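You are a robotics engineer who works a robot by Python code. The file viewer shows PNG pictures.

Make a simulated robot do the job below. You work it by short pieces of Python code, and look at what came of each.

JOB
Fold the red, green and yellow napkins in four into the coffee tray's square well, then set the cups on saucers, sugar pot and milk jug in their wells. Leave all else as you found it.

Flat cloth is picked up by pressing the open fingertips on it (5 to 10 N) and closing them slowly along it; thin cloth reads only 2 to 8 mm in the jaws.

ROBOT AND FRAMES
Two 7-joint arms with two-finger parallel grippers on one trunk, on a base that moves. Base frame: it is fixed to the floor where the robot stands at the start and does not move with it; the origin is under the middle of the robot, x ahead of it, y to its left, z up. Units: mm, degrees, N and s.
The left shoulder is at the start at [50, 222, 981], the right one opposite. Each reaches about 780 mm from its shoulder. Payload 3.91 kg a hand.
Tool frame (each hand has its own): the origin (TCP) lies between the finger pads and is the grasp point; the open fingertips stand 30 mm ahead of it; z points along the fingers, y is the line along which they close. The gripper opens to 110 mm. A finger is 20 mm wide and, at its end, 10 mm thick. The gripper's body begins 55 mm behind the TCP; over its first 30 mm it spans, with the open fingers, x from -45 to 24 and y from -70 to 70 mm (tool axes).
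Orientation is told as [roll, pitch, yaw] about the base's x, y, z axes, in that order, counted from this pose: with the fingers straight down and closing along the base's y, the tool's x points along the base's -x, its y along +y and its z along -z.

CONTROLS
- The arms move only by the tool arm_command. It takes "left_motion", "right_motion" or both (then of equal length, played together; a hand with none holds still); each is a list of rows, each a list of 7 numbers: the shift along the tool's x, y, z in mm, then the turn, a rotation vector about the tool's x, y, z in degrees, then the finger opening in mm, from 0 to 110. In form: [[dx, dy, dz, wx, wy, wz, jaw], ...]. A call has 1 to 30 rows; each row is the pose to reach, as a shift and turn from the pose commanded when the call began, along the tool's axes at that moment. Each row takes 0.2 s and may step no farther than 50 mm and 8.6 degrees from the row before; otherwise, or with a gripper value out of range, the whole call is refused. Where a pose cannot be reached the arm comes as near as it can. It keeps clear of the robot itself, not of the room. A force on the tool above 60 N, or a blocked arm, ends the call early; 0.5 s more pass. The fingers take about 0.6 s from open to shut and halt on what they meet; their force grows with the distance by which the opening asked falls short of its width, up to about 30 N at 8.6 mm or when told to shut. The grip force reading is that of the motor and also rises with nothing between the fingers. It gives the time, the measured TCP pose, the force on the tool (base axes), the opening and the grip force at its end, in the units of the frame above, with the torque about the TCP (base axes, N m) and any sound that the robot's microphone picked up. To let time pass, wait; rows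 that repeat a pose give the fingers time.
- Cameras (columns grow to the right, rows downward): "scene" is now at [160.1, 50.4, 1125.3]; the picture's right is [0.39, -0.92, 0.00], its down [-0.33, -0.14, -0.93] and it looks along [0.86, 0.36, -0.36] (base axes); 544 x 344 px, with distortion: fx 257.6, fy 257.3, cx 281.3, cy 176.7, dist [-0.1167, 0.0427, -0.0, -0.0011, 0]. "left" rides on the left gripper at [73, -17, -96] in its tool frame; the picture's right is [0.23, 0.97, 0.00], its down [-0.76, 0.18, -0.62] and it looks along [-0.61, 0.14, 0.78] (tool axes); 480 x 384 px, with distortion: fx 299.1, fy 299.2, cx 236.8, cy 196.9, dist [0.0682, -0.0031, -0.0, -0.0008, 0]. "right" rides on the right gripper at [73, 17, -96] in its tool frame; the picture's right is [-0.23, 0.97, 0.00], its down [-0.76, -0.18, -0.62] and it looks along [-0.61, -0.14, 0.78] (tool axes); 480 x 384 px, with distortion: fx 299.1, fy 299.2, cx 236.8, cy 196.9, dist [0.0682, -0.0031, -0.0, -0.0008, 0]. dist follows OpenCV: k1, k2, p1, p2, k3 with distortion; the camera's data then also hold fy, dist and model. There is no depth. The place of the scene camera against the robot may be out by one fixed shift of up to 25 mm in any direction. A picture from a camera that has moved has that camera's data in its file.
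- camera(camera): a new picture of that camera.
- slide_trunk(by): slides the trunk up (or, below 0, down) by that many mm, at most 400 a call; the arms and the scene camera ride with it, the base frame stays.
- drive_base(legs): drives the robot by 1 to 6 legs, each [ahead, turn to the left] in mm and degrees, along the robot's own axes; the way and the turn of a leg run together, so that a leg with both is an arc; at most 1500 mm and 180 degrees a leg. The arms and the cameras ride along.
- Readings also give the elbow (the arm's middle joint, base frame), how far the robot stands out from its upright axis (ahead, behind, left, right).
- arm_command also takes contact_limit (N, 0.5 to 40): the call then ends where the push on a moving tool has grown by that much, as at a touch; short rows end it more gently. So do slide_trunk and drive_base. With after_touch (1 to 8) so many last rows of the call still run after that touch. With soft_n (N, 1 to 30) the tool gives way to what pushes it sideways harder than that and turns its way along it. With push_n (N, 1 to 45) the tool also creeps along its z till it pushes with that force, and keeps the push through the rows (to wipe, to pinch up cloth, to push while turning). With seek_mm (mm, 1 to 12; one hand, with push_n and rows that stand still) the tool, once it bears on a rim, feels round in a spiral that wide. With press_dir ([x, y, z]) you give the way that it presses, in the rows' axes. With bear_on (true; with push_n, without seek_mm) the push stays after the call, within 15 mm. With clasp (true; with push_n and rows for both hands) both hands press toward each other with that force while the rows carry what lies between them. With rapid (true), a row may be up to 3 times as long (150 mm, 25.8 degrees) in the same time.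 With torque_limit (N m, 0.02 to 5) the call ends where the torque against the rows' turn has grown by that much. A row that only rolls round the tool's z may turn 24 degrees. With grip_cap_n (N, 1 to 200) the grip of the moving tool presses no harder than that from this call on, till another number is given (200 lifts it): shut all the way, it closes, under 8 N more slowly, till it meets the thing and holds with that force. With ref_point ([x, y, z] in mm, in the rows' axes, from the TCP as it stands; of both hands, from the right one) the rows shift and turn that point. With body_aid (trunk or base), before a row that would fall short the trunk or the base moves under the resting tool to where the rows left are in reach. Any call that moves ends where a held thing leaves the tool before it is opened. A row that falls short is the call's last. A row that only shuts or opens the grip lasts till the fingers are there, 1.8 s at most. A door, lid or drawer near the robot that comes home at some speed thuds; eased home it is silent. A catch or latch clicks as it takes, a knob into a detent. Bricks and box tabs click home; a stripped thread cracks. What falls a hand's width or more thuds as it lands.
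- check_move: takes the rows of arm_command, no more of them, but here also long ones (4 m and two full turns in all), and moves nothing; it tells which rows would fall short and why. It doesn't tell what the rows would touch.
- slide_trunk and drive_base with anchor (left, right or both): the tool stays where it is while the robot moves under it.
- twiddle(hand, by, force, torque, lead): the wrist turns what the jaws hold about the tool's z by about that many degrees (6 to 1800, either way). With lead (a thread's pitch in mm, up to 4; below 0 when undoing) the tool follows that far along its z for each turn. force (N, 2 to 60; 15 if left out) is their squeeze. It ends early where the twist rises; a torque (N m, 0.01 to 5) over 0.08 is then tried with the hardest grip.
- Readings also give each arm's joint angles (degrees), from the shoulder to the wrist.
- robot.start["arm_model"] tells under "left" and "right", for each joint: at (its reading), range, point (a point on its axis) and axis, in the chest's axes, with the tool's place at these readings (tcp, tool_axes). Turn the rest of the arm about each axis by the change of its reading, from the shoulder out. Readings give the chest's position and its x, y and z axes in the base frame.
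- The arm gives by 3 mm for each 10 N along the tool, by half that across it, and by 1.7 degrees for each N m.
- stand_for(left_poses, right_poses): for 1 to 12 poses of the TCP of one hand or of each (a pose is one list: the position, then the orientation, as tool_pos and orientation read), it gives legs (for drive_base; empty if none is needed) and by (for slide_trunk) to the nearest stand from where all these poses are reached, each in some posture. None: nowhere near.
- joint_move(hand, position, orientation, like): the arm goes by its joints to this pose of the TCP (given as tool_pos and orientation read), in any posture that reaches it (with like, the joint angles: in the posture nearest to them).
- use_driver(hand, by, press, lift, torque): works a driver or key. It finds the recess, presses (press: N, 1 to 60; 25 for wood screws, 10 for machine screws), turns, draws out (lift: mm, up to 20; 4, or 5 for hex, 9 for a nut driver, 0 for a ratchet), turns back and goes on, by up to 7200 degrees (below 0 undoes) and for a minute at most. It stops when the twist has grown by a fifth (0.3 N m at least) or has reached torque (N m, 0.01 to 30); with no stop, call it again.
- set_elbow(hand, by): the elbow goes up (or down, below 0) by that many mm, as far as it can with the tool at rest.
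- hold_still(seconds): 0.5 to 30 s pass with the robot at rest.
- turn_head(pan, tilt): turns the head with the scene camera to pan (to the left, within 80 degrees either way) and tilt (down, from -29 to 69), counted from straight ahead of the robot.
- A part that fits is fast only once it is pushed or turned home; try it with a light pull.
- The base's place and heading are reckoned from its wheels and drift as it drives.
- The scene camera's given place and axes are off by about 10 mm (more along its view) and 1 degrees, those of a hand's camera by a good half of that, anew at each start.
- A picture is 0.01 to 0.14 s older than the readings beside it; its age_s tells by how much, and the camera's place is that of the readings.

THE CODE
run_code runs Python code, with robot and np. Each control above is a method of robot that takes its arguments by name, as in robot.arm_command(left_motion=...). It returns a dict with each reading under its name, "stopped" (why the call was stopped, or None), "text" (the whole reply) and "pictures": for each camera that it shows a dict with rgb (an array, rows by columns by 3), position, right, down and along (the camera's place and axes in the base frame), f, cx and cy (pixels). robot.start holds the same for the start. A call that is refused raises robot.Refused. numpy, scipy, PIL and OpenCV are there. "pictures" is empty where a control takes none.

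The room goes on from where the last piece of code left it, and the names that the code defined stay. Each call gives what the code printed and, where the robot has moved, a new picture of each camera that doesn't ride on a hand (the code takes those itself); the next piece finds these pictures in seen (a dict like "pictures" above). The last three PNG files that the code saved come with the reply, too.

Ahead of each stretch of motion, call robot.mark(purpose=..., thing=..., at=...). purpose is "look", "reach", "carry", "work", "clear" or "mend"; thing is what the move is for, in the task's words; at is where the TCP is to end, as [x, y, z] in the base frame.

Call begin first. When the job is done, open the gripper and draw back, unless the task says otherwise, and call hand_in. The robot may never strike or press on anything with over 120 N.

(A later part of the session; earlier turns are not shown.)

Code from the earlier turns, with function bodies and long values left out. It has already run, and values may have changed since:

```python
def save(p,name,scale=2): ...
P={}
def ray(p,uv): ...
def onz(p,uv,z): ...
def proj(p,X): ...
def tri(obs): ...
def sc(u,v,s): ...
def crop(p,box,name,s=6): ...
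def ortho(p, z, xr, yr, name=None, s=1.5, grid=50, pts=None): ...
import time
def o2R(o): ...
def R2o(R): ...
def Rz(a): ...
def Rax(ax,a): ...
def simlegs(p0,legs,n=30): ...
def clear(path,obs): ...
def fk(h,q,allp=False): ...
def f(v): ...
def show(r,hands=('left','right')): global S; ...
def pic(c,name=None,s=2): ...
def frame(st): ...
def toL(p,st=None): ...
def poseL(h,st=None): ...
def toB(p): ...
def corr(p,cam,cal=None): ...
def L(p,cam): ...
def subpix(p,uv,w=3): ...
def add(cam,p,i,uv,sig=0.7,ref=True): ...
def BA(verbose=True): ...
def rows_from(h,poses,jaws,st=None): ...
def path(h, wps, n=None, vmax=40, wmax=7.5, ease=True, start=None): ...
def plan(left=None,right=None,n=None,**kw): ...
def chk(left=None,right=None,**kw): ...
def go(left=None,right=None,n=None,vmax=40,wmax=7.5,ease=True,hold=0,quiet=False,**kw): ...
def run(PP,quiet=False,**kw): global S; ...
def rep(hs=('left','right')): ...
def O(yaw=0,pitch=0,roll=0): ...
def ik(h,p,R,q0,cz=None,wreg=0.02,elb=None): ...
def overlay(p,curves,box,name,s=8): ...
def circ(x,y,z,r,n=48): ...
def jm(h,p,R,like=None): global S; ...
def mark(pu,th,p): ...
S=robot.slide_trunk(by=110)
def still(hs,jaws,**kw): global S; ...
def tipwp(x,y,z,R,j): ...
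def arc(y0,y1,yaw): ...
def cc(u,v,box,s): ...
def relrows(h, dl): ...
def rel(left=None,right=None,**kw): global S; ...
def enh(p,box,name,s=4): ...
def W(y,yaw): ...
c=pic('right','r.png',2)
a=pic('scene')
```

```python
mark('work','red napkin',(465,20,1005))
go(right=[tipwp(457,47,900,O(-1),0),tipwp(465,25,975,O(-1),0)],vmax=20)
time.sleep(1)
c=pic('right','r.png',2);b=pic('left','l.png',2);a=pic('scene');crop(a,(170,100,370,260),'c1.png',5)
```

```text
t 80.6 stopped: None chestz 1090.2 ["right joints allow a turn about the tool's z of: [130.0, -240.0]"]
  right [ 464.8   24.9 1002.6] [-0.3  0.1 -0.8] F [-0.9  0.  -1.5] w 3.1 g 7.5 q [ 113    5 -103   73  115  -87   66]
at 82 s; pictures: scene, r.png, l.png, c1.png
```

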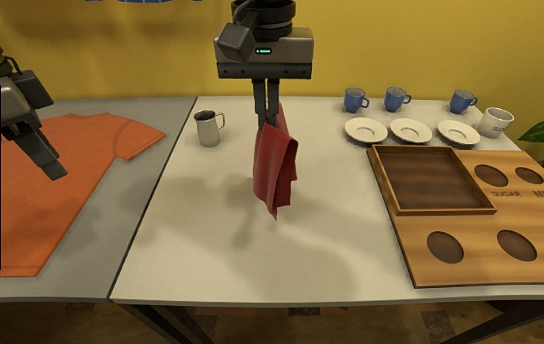

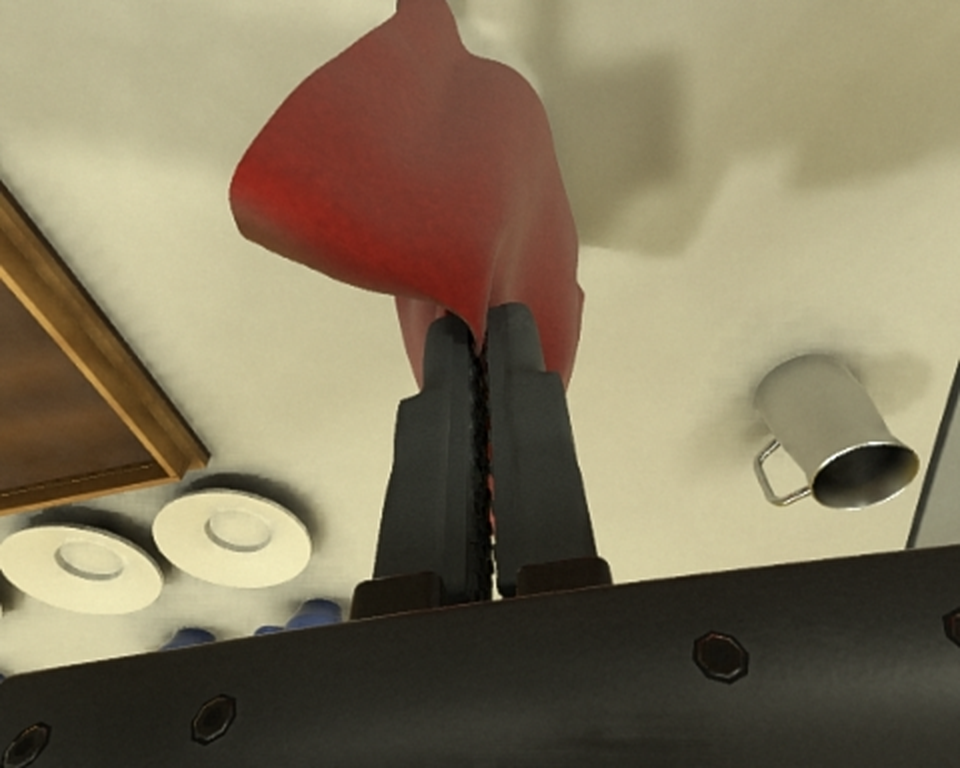

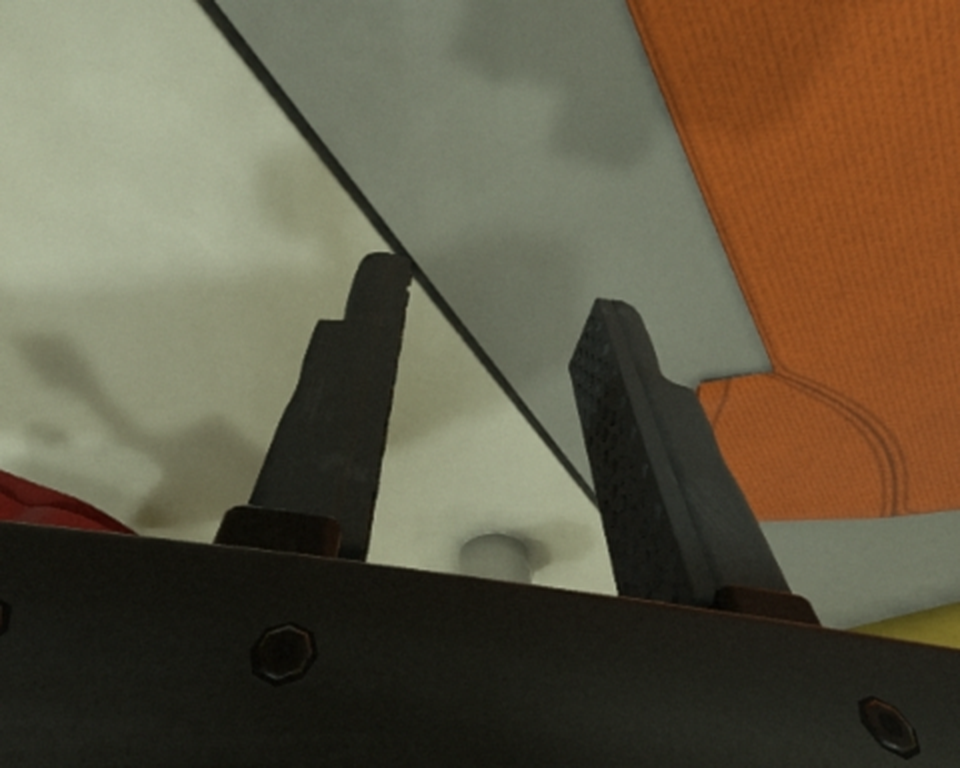

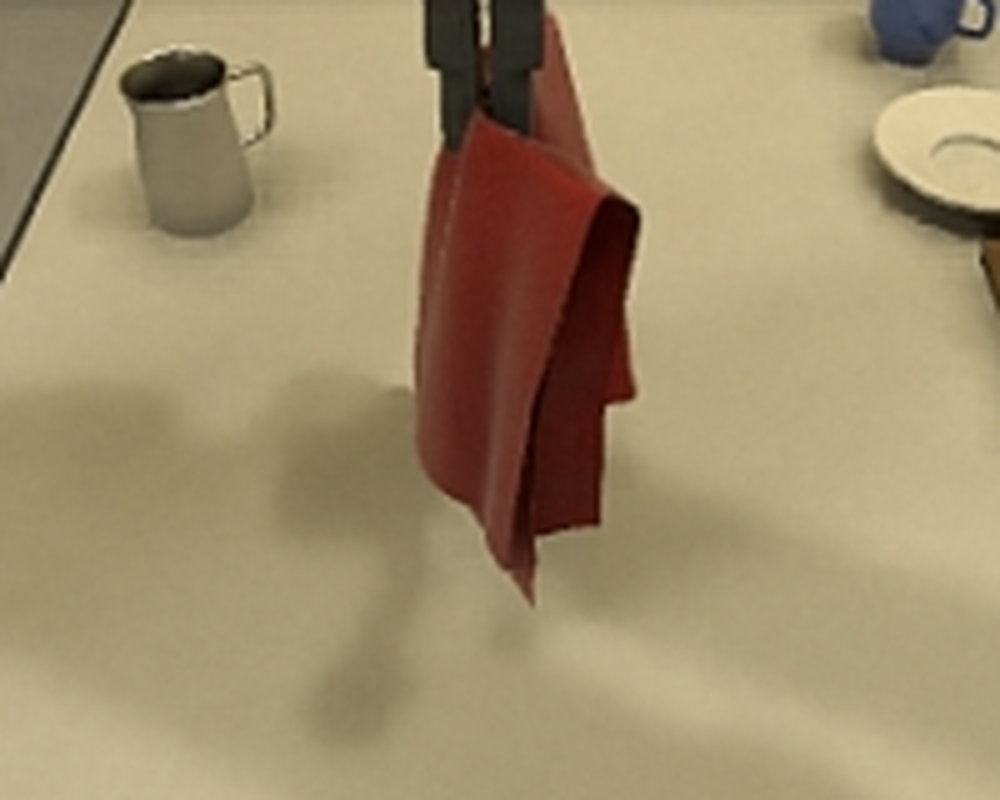

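```python
crop(a,(350,130,510,230),'c1.png',8);crop(c,(0,170,130,270),'c2.png',8)
```

```text
at 82 s; pictures: c1.png, c2.png
```

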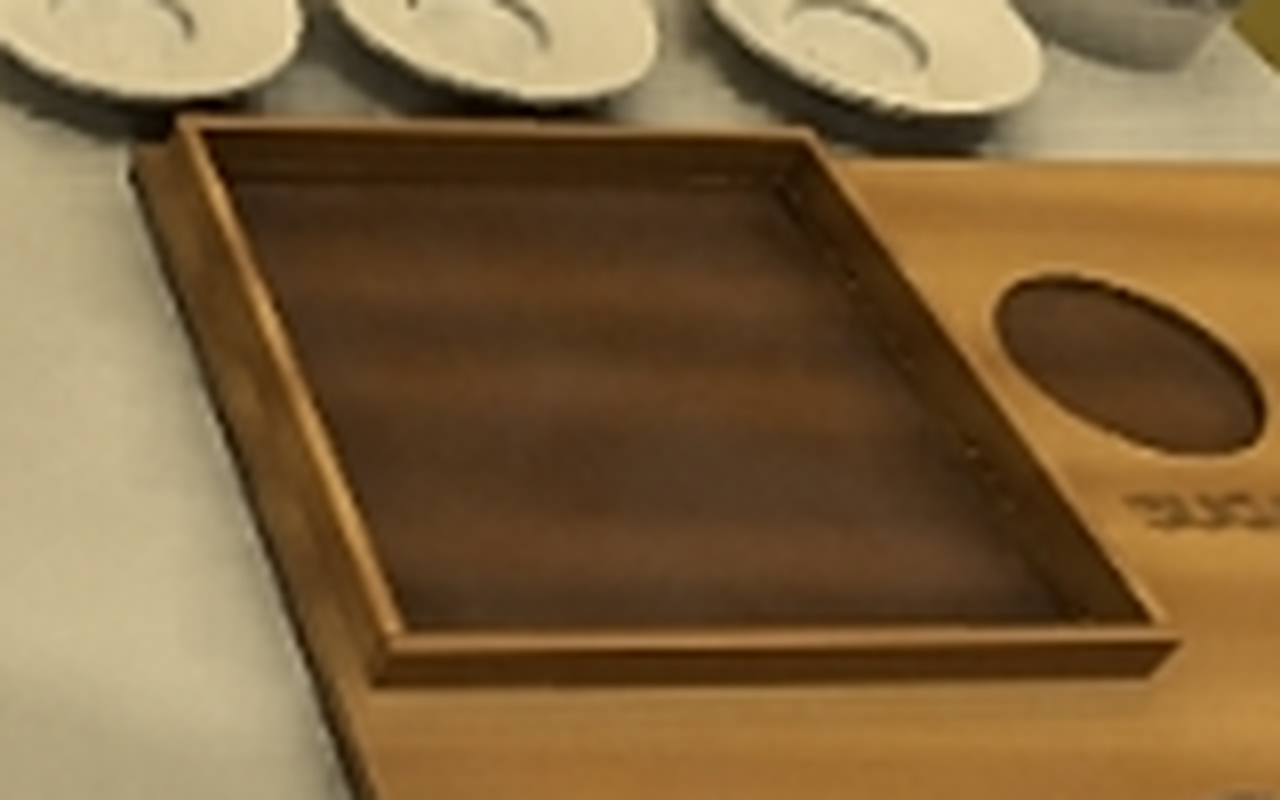

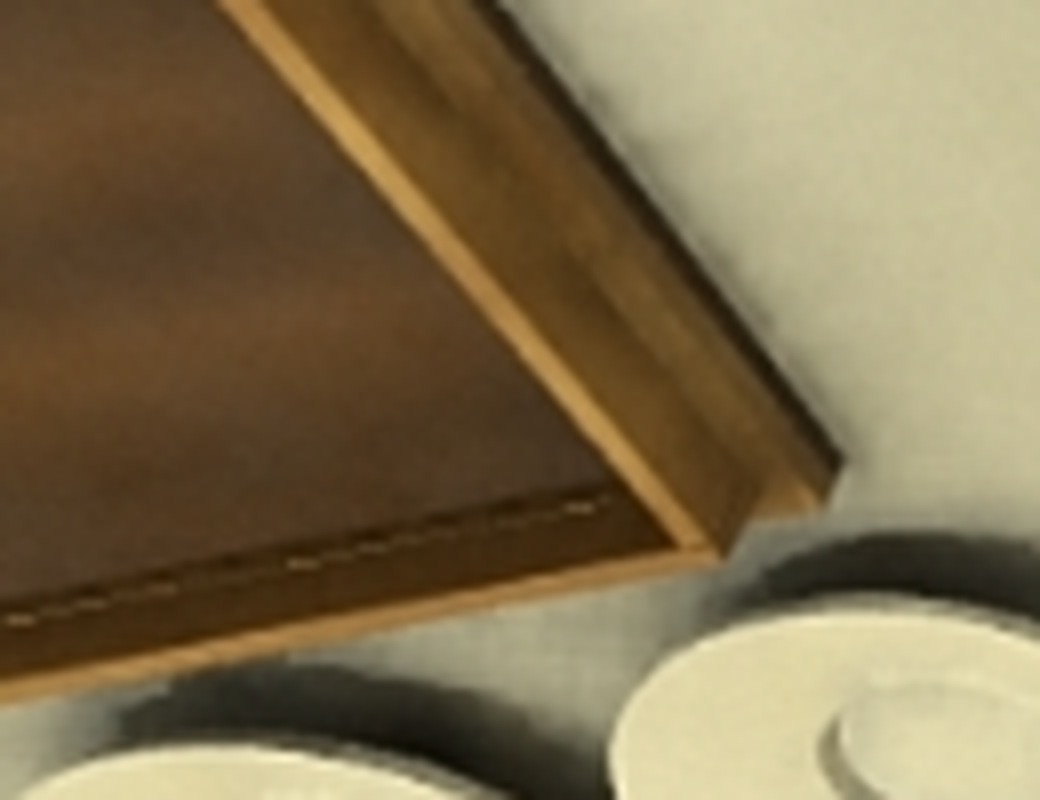

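```python
aL=L(a,'scene');cL=L(c,'right')
print(tri([(aL,cc(203,131,(350,130),8)),(cL,cc(676,546,(0,170),8))]))
print(tri([(aL,cc(178,115,(350,130),8)),(cL,cc(724,560,(0,170),8))]))
for z in(822,825,828): print(z,onz(aL,[cc(u,v,(350,130),8) for u,v in[(203,131),(800,139),(1153,624),(405,633),(388,650),(1183,641)]],z))
print(onz(aL,[cc(u,v,(350,130),8) for u,v in[(370,686),(1152,675)]],810))
for z in(803,806):print(onz(aL,[cc(u,v,(350,130),8) for u,v in[(232,182),(770,192),(1060,620)]],z))
```

```text
(array([ 612.8, -214.1,  821.2]), [0.1, 0.1])
(array([ 615.1, -206. ,  824.6]), [0.3, 0.3])
822 [[ 611.5 -213.4  822. ]
 [ 614.2 -401.3  822. ]
 [ 430.5 -405.4  822. ]
 [ 429.1 -214.8  822. ]
 [ 424.2 -209.1  822. ]
 [ 425.4 -410.2  822. ]]
825 [[ 607.8 -211.6  825. ]
 [ 610.4 -398.   825. ]
 [ 428.2 -402.1  825. ]
 [ 426.8 -213.   825. ]
 [ 422.  -207.4  825. ]
 [ 423.1 -406.8  825. ]]
828 [[ 604.  -209.8  828. ]
 [ 606.6 -394.7  828. ]
 [ 425.9 -398.7  828. ]
 [ 424.5 -211.1  828. ]
 [ 419.7 -205.6  828. ]
 [ 420.9 -403.4  828. ]]
[[ 422.9 -208.6  810. ]
 [ 424.2 -409.2  810. ]]
[[ 611.5 -227.4  803. ]
 [ 611.8 -399.5  803. ]
 [ 446.5 -401.7  803. ]]
[[ 607.9 -225.6  806. ]
 [ 608.2 -396.3  806. ]
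 [ 444.2 -398.6  806. ]]
at 82 s; pictures: none, as the robot has not moved
```

```python
mark('carry','red napkin',(520,-367,852))
go(right=[tipwp(495,5,935,O(0,0,3),0),tipwp(514,-50,885,O(0,0,10),0),tipwp(520,-120,850,O(0,0,18),0),tipwp(520,-185,848,O(0,0,22),0)],vmax=20)
c=pic('right','r.png',2);a=pic('scene');crop(a,(250,110,450,260),'c1.png',5)
```

```text
t 85.7 stopped: None chestz 1091.4 ["right joints allow a turn about the tool's z of: [160.0, -200.0]"]
  right [ 519.2 -196.8  875.1] [22.  -0.3 -0.2] F [1.5 0.3 0.2] w 3.1 g 7.4 q [  93   45 -102   81  113  -68   30]
at 86 s; pictures: scene, r.png, c1.png
```

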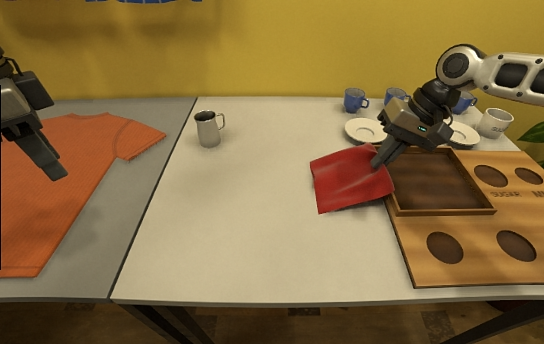

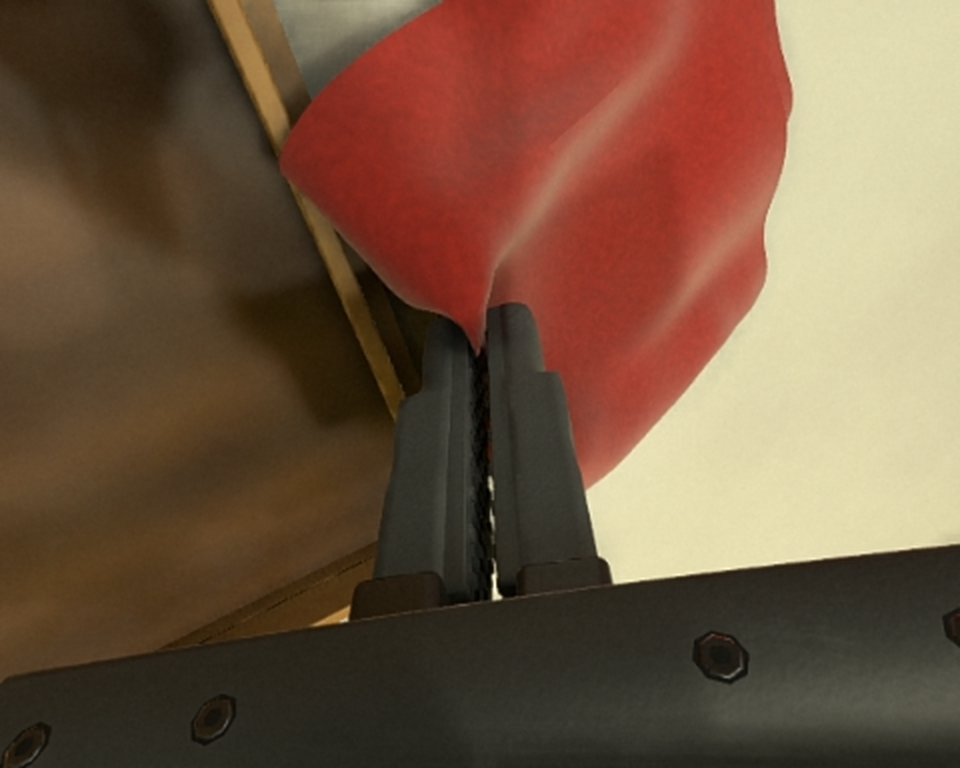

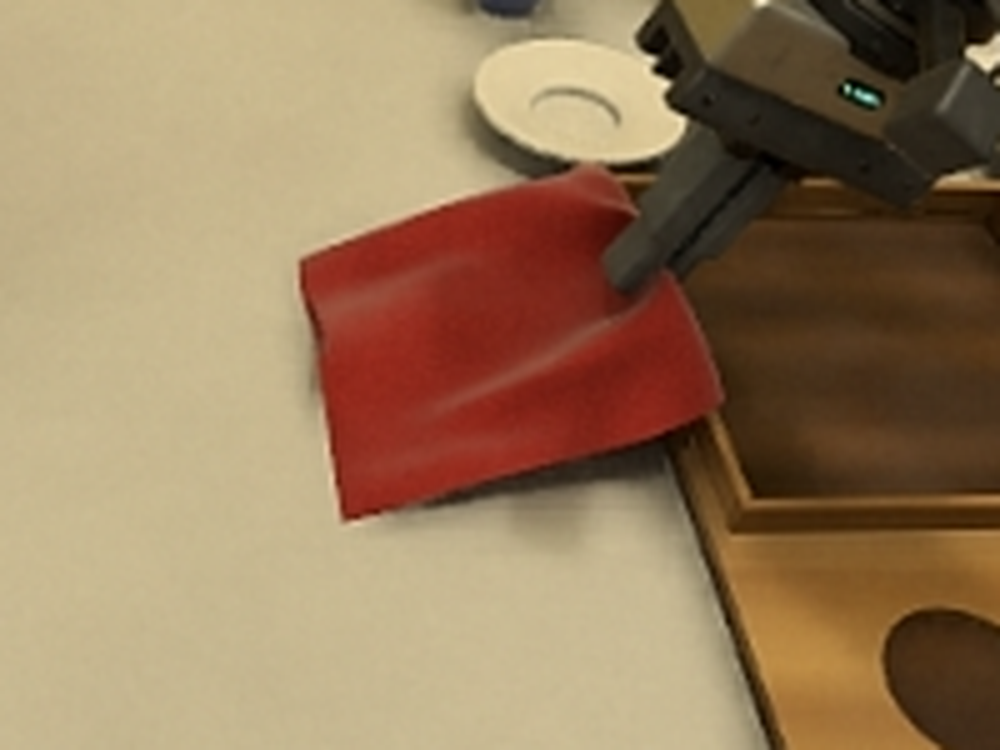

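```python
go(right=[tipwp(520,-230,866,O(0,0,22),0),tipwp(520,-300,862,O(0,0,24),0),tipwp(520,-345,838,O(0,0,25),0),tipwp(520,-355,824,O(0,0,25),0)],vmax=18)
c=pic('right','r.png',2);a=pic('scene');crop(a,(330,110,530,260),'c1.png',5)
```

```text
t 88.7 stopped: None chestz 1089.6 ["right joints allow a turn about the tool's z of: [180.0, -170.0]"]
  right [ 520.5 -367.4  851.4] [25.2  0.2  0. ] F [ 0.4 -0.7 -0.8] w 3.1 g 7.4 q [  88   55 -101   60  121  -78    0]
at 89 s; pictures: scene, r.png, c1.png
```

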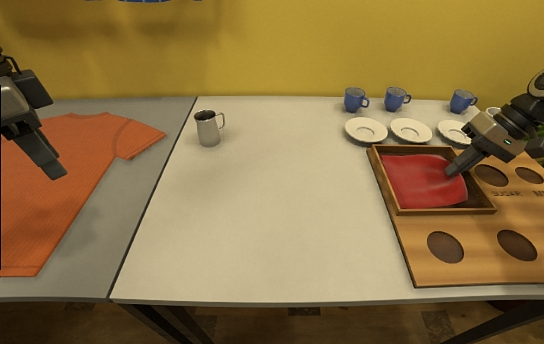

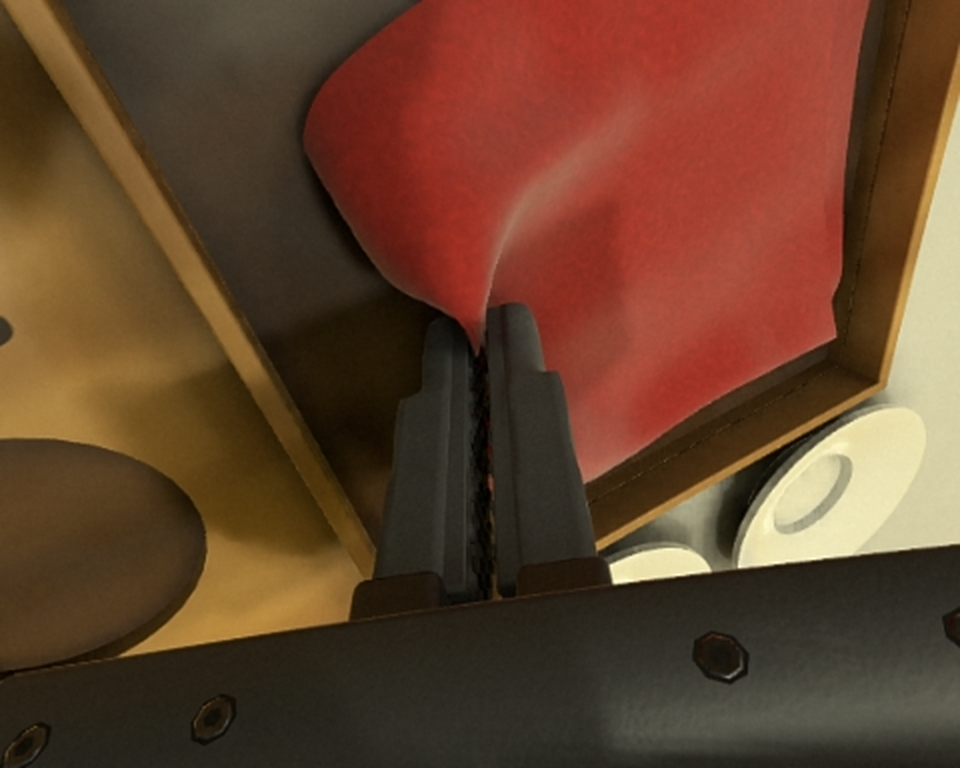

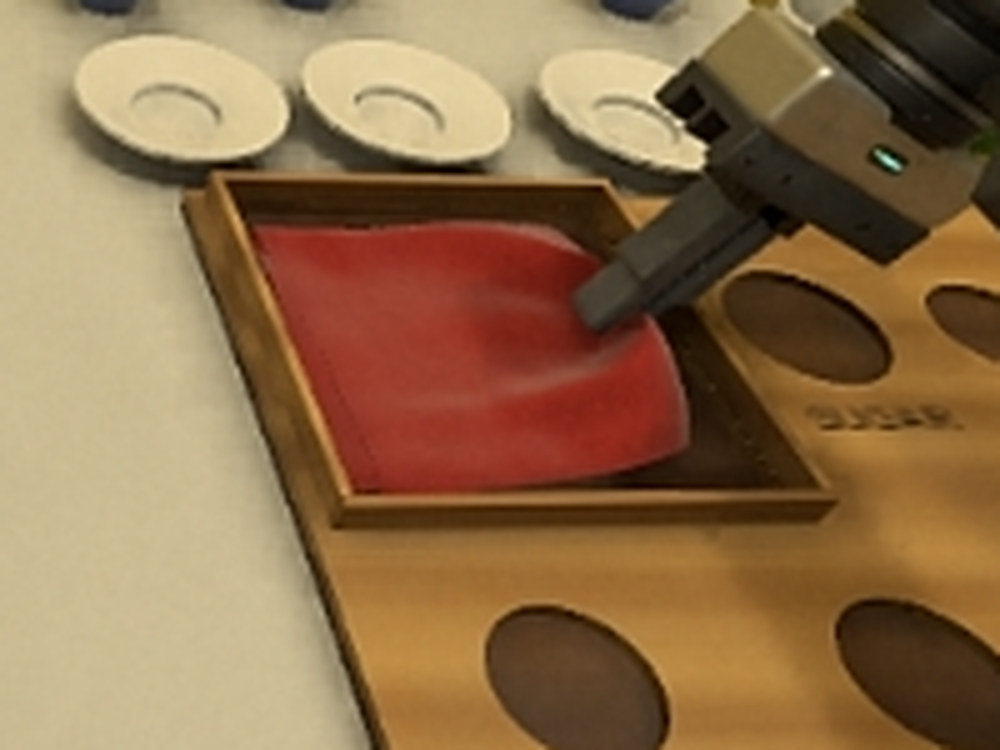

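```python
go(right=[tipwp(517,-365,825,O(0,0,25),0)],n=2,quiet=True)
mark('clear','red napkin',(480,-360,960))
go(right=[tipwp(517,-365,826,O(0,0,25),26)],n=1,hold=1,quiet=True)
go(right=[tipwp(517,-378,855,O(0,0,23),30),tipwp(500,-370,900,O(0,0,12),40),tipwp(430,-320,950,O(0,0,0),50)],vmax=35)
c=pic('right','r.png',2);a=pic('scene');crop(a,(330,110,530,260),'c1.png',5);ortho(L(c,'right'),809,(400,650),(-440,-180),'o2.png',3.5,50)
```

```text
t 91.8 stopped: None chestz 1090.2 ["right joints allow a turn about the tool's z of: [130.0, -210.0]"]
  right [ 429.6 -320.5  980.4] [ 0.   0.  -0.2] F [-0.3 -0.8 -1.1] w 49.0 g 0.1 q [ 114   63 -105  102  102  -94   38]
at 92 s; pictures: scene, r.png, c1.png, o2.png
```

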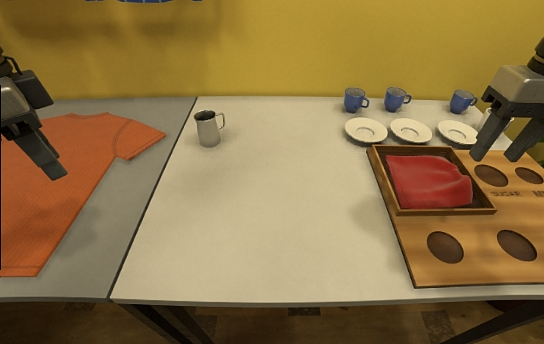

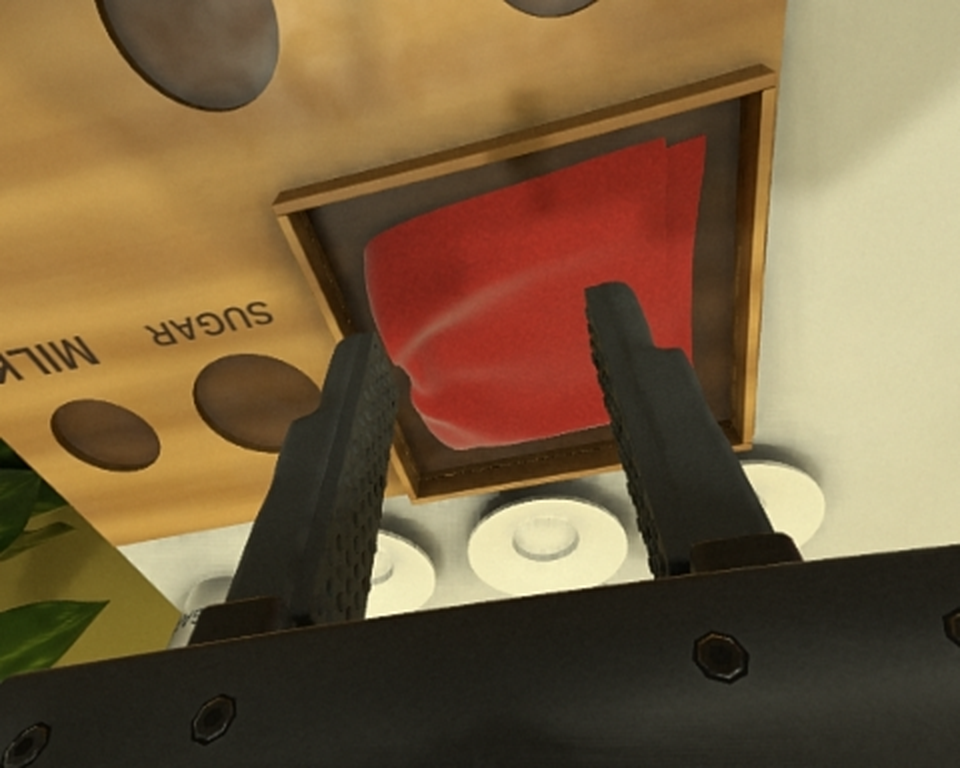

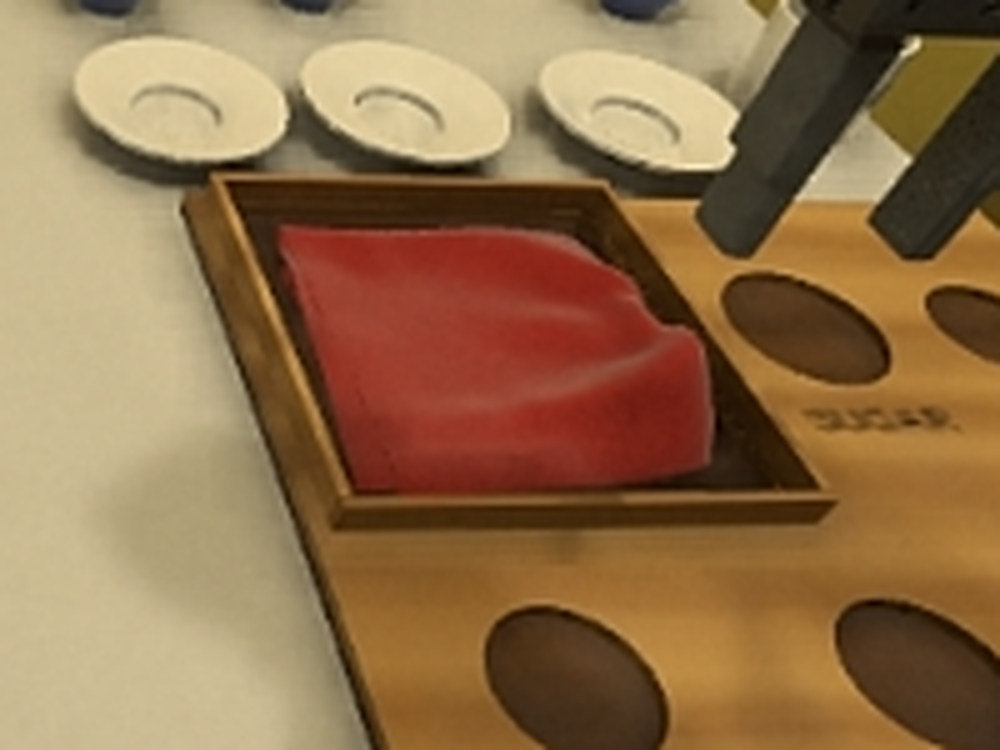

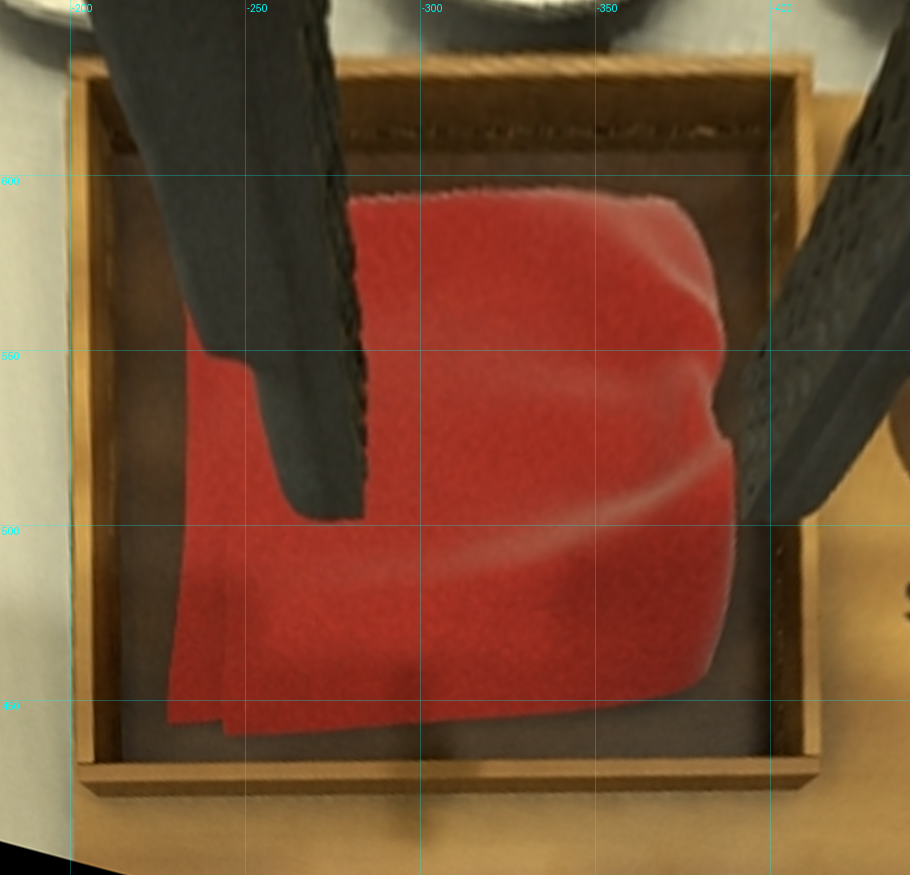

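```python
aL=L(a,'scene');cL=L(c,'right')
print(tri([(aL,cc(688,330,(330,110),5)),(cL,sc(396,366,2))]))
print(tri([(aL,cc(640,298,(330,110),5)),(cL,sc(411,395,2))]))
print(tri([(aL,cc(710,462,(330,110),5)),(cL,sc(367,243,2))]))
print(tri([(aL,cc(575,240,(330,110),5)),(cL,sc(448,446,2))]))
crop(c,(170,100,300,240),'c1.png',7)
```

```text
(array([ 504.7, -379.6,  836.7]), [1.8, 1.8])
(array([ 535.5, -381.6,  823.2]), [0.1, 0.1])
(array([ 454.9, -379.2,  809.3]), [0.2, 0.2])
(array([ 579.3, -373.2,  818.8]), [0.6, 0.6])
at 92 s; pictures: c1.png
```

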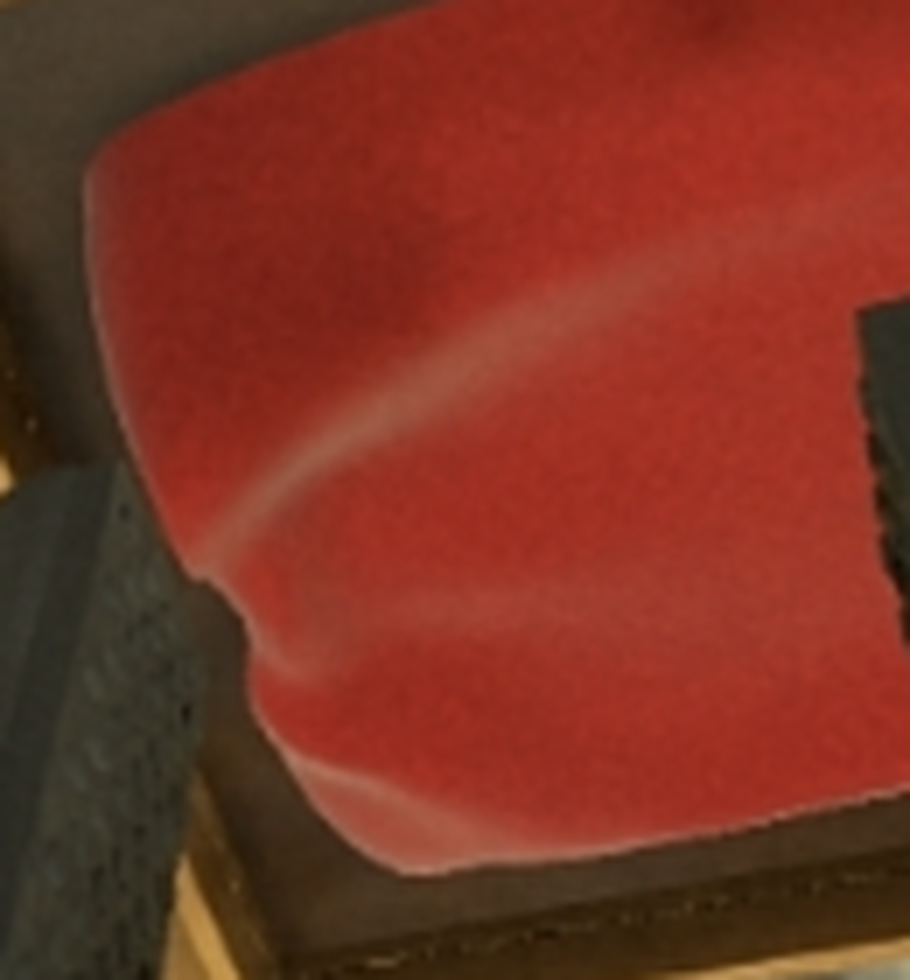

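```python
mark('work','red napkin',(515,-368,838))
go(right=[tipwp(500,-362,885,O(70),20),tipwp(515,-368,850,O(90),14),tipwp(515,-368,814,O(90),14)],vmax=30)
still(['right'],[14,14,14,14,28,44,60,76,92,106],push_n=4)
mark('clear','red napkin',(400,-300,990))
go(right=[tipwp(515,-368,850,O(90),106),tipwp(470,-340,915,O(55),90),tipwp(400,-300,960,O(20),70)],vmax=35)
c=pic('right','r.png',2);a=pic('scene');crop(a,(330,110,530,260),'c1.png',5);ortho(L(c,'right'),809,(400,650),(-440,-180),'o2.png',3.5,50)
```

```text
t 95.6 stopped: None chestz 1091.1 ["right joints allow a turn about the tool's z of: [240.0, -100.0]"]
  right [ 515.7 -367.   843. ] [ 0.2 -0.3 90.1] F [ 1.   3.1 -0.6] w 11.5 g 0.0 q [  93   53 -106   74   96  -77  -70]
t 99.0 stopped: None chestz 1091.1 ["right joints allow a turn about the tool's z of: [240.0, -100.0]"]
  right [ 516.6 -366.9  838.1] [ 0.4 -0.2 90.5] F [1.8 3.2 5. ] w 105.6 g 0.1 q [  92   52 -106   73   96  -77  -70]
t 102.4 stopped: None chestz 1091.2 ["right joints allow a turn about the tool's z of: [150.0, -190.0]"]
  right [ 398.7 -299.2  986.6] [-0.1 -0.4 19.7] F [ 1.  -0.8 -0.8] w 69.2 g 0.0 q [ 113   66 -101  111  102  -96   25]
at 102 s; pictures: scene, r.png, c1.png, o2.png
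```

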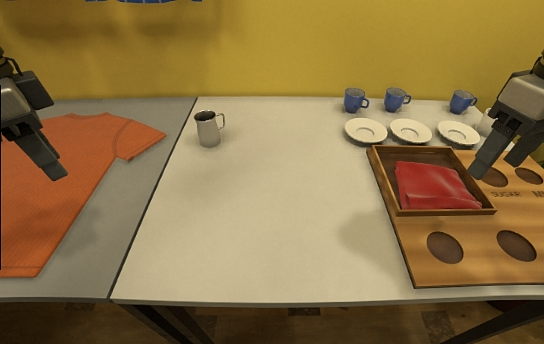

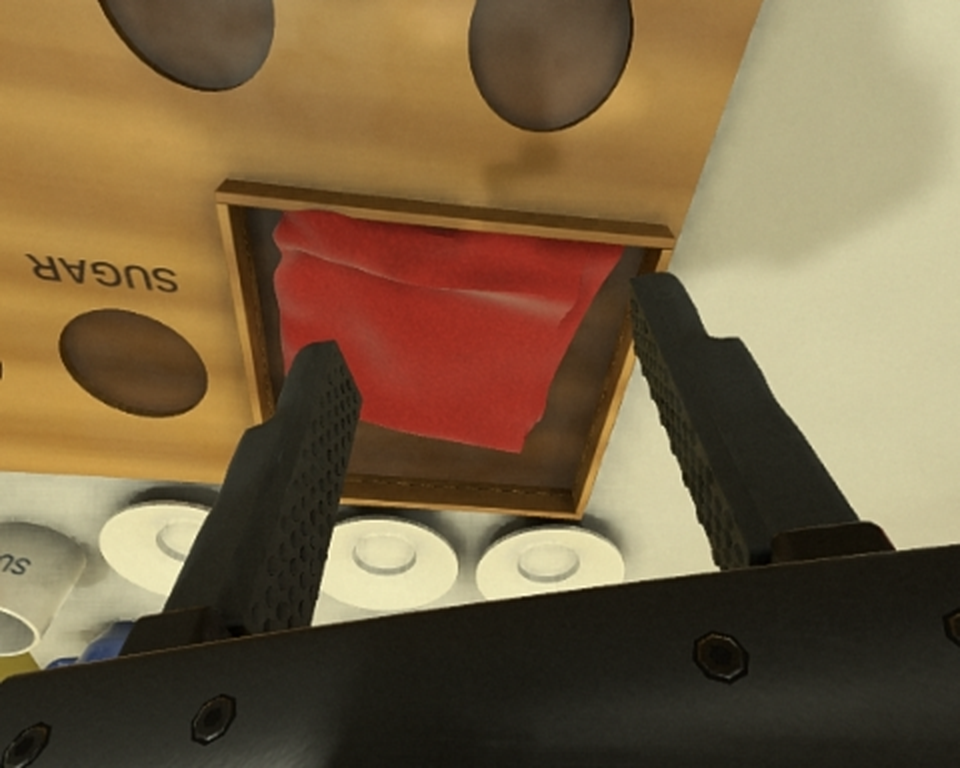

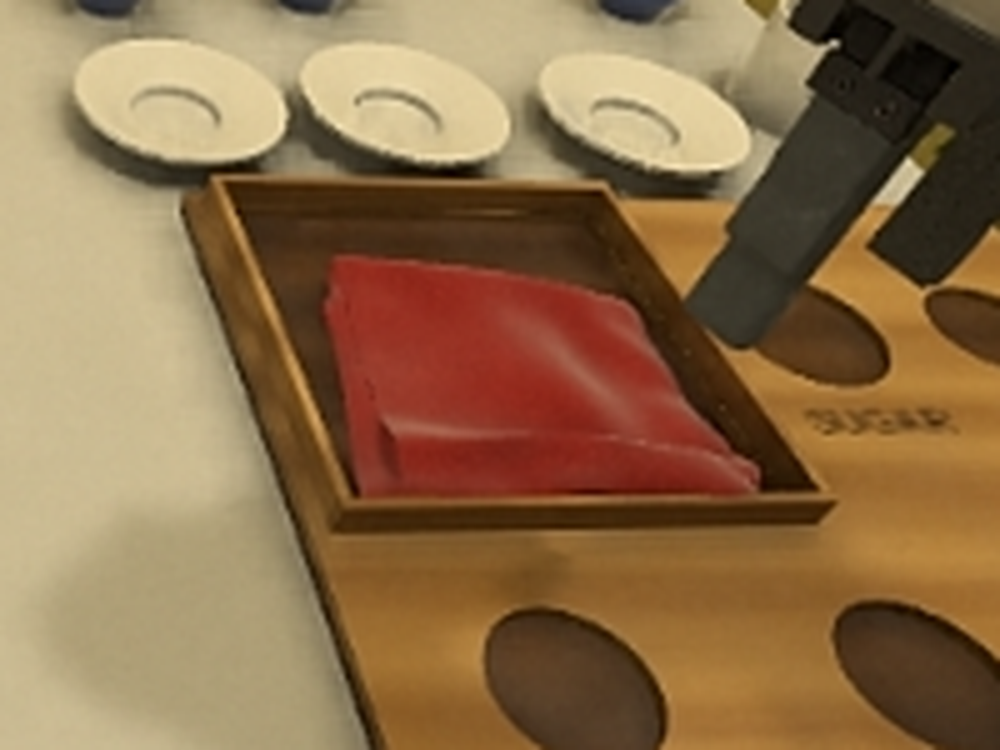

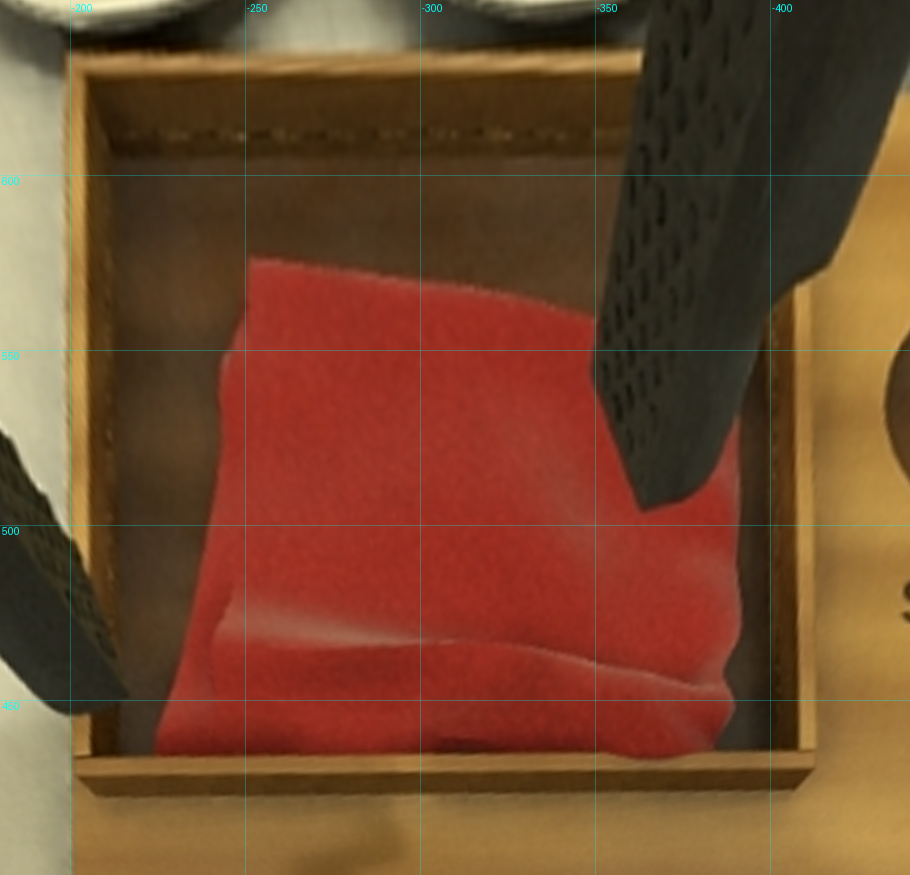

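```python
mark('mend','red napkin',(561,-308,837))
go(right=[tipwp(500,-316,880,O(-4),64),tipwp(530,-320,840,O(-8),64),tipwp(530,-320,811,O(-8),64)],vmax=35)
still(['right'],[64]*3,push_n=4)
def relpose(h,poses,jaw,**kw):
    global S
    p0,R=poseL(h)
    S=robot.arm_command(**{h+'_motion':rows_from(h,[(p0+np.array(d[:3],float),Rz(d[3])@R) for d in poses],[jaw]*len(poses))},**kw);rep([h])
relpose('right',[(31*t,12*t,0,8*t) for t in np.linspace(0,1,8)[1:]],64,push_n=4)
mark('clear','red napkin',(380,-280,1000))
go(right=[tipwp(561,-308,850,O(0),64),tipwp(490,-300,915,O(5),64),tipwp(390,-290,965,O(10),64)],vmax=35)
c=pic('right','r.png',2);a=pic('scene');crop(a,(330,110,530,260),'c1.png',5);ortho(L(c,'right'),809,(400,650),(-440,-180),'o2.png',3.5,50)
```

```text
t 104.4 stopped: None chestz 1091.0 ["right joints allow a turn about the tool's z of: [140.0, -200.0]"]
  right [ 529.5 -320.6  840.7] [ 0.   0.2 -8. ] F [-1.9 -1.3  0.4] w 63.0 g 0.2 q [  92   47 -106   73   96  -77   34]
t 105.3 stopped: None chestz 1091.1 ["right joints allow a turn about the tool's z of: [140.0, -200.0]"]
  right [ 529.9 -320.5  838.4] [ 0.   0.1 -8. ] F [-1.4 -1.7  3.7] w 63.0 g 0.1 q [  92   46 -106   73   96  -77   34]
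t 107.1 stopped: None chestz 1091.0 ["right joints allow a turn about the tool's z of: [150.0, -190.0]"]
  right [ 560.6 -308.5  838.3] [-0.1  0.3 -0.1] F [-1.4 -2.   4.2] w 63.0 g 0.0 q [  90   39 -104   62   97  -78   22]
t 109.3 stopped: None chestz 1090.8 ["right joints allow a turn about the tool's z of: [130.0, -210.0]"]
  right [ 389.  -290.   992.6] [-0.3 -0.5 10.2] F [-1.1 -0.3 -0.7] w 63.0 g 0.0 q [112  66 -98 113 102 -97  37]
at 109 s; pictures: scene, r.png, c1.png, o2.png
```

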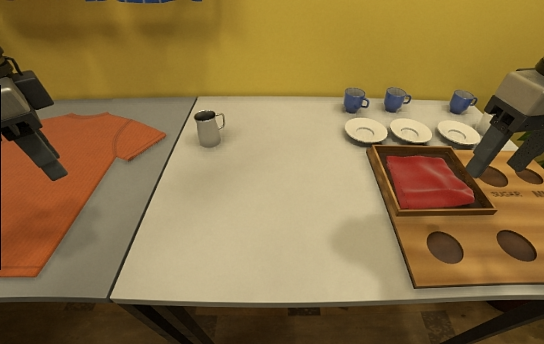

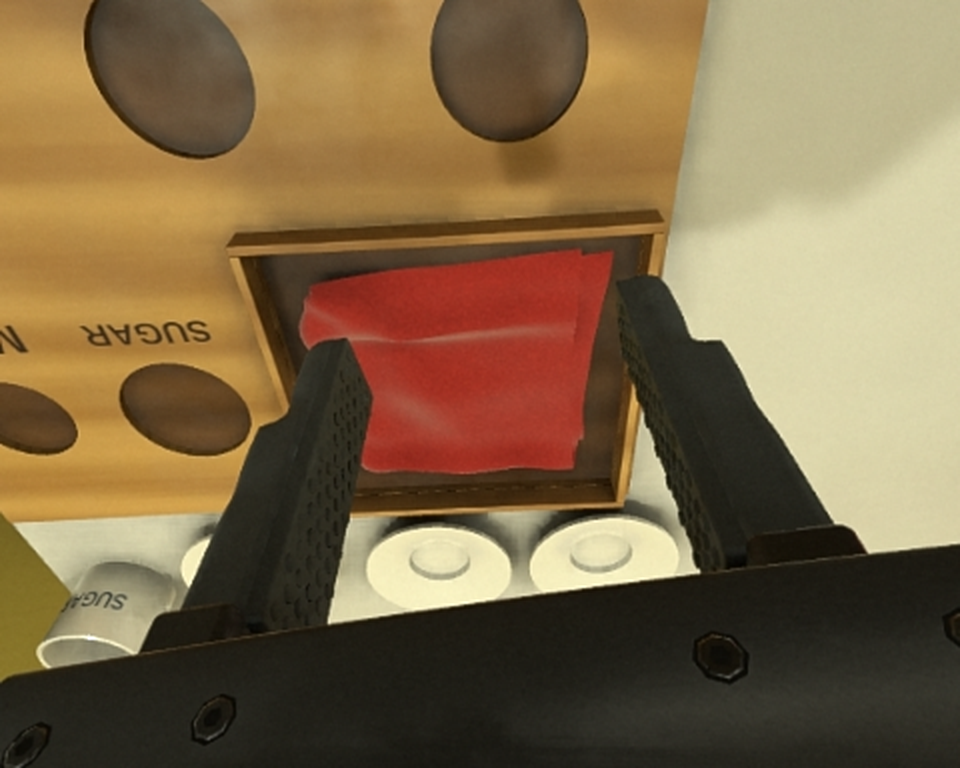

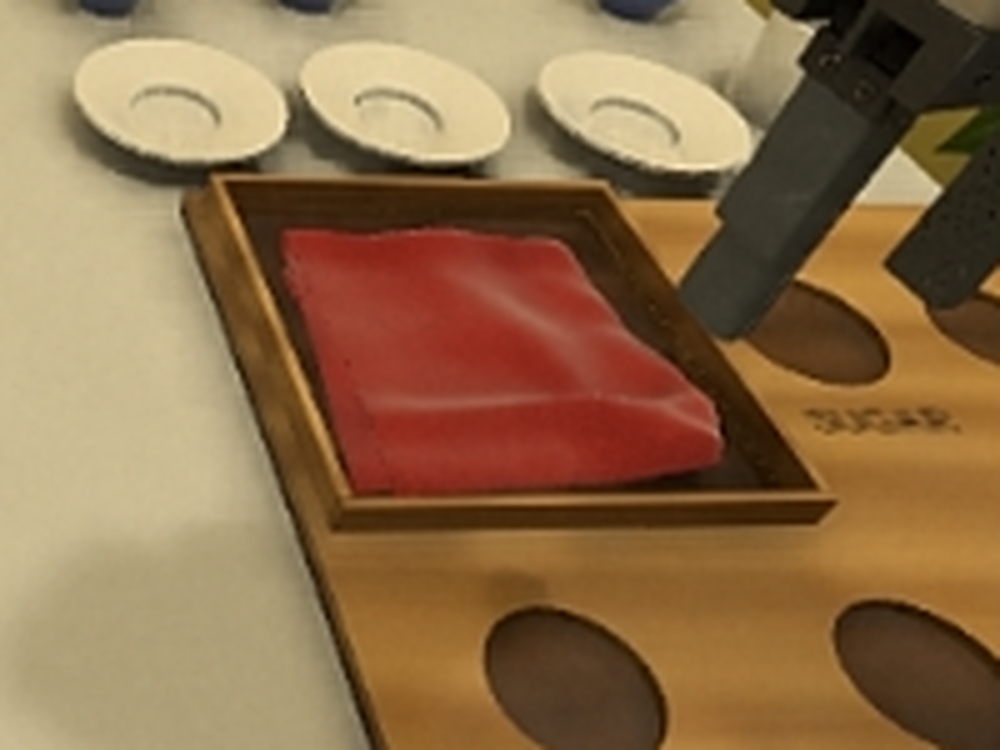

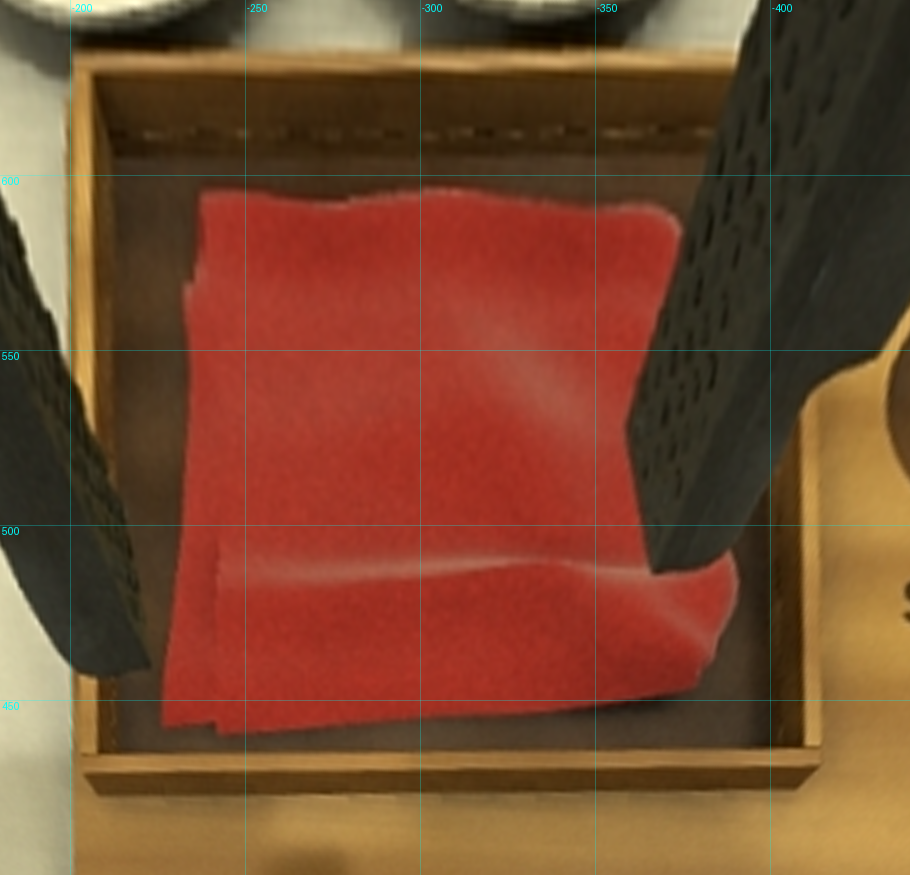

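```python
p3=L(P['scene3'],'scene')
def c3(u,v): return cc(u,v,(30,130),7)
print('edge',onz(p3,[c3(160,572),c3(1065,500)],800))
print('yellow',onz(p3,[c3(*u) for u in[(222,547),(640,515),(712,436),(370,452)]],800))
print('pink',onz(p3,[c3(*u) for u in[(695,514),(1080,487)]],800))
print('green',onz(p3,[c3(*u) for u in[(765,478),(860,470),(1000,432)]],805))
print(S['robot x, y, heading'],S['stands out'])
ortho(p3,0,(-1500,700),(300,2300),'o1.png',0.45,100)
```

```text
edge [[-761.  1306.4  800. ]
 [-217.4 1418.1  800. ]]
yellow [[-756.6 1358.9  800. ]
 [-508.1 1409.8  800. ]
 [-547.5 1645.7  800. ]
 [-804.9 1618.9  800. ]]
pink [[-470.1 1408.5  800. ]
 [-213.3 1452.6  800. ]]
green [[-448.1 1484.3  805. ]
 [-384.3 1500.8  805. ]
 [-306.9 1613.1  805. ]]
[19.0, 486.3, 9.1] [460.0, 290.0, 560.0, 550.0]
at 109 s; pictures: o1.png
```

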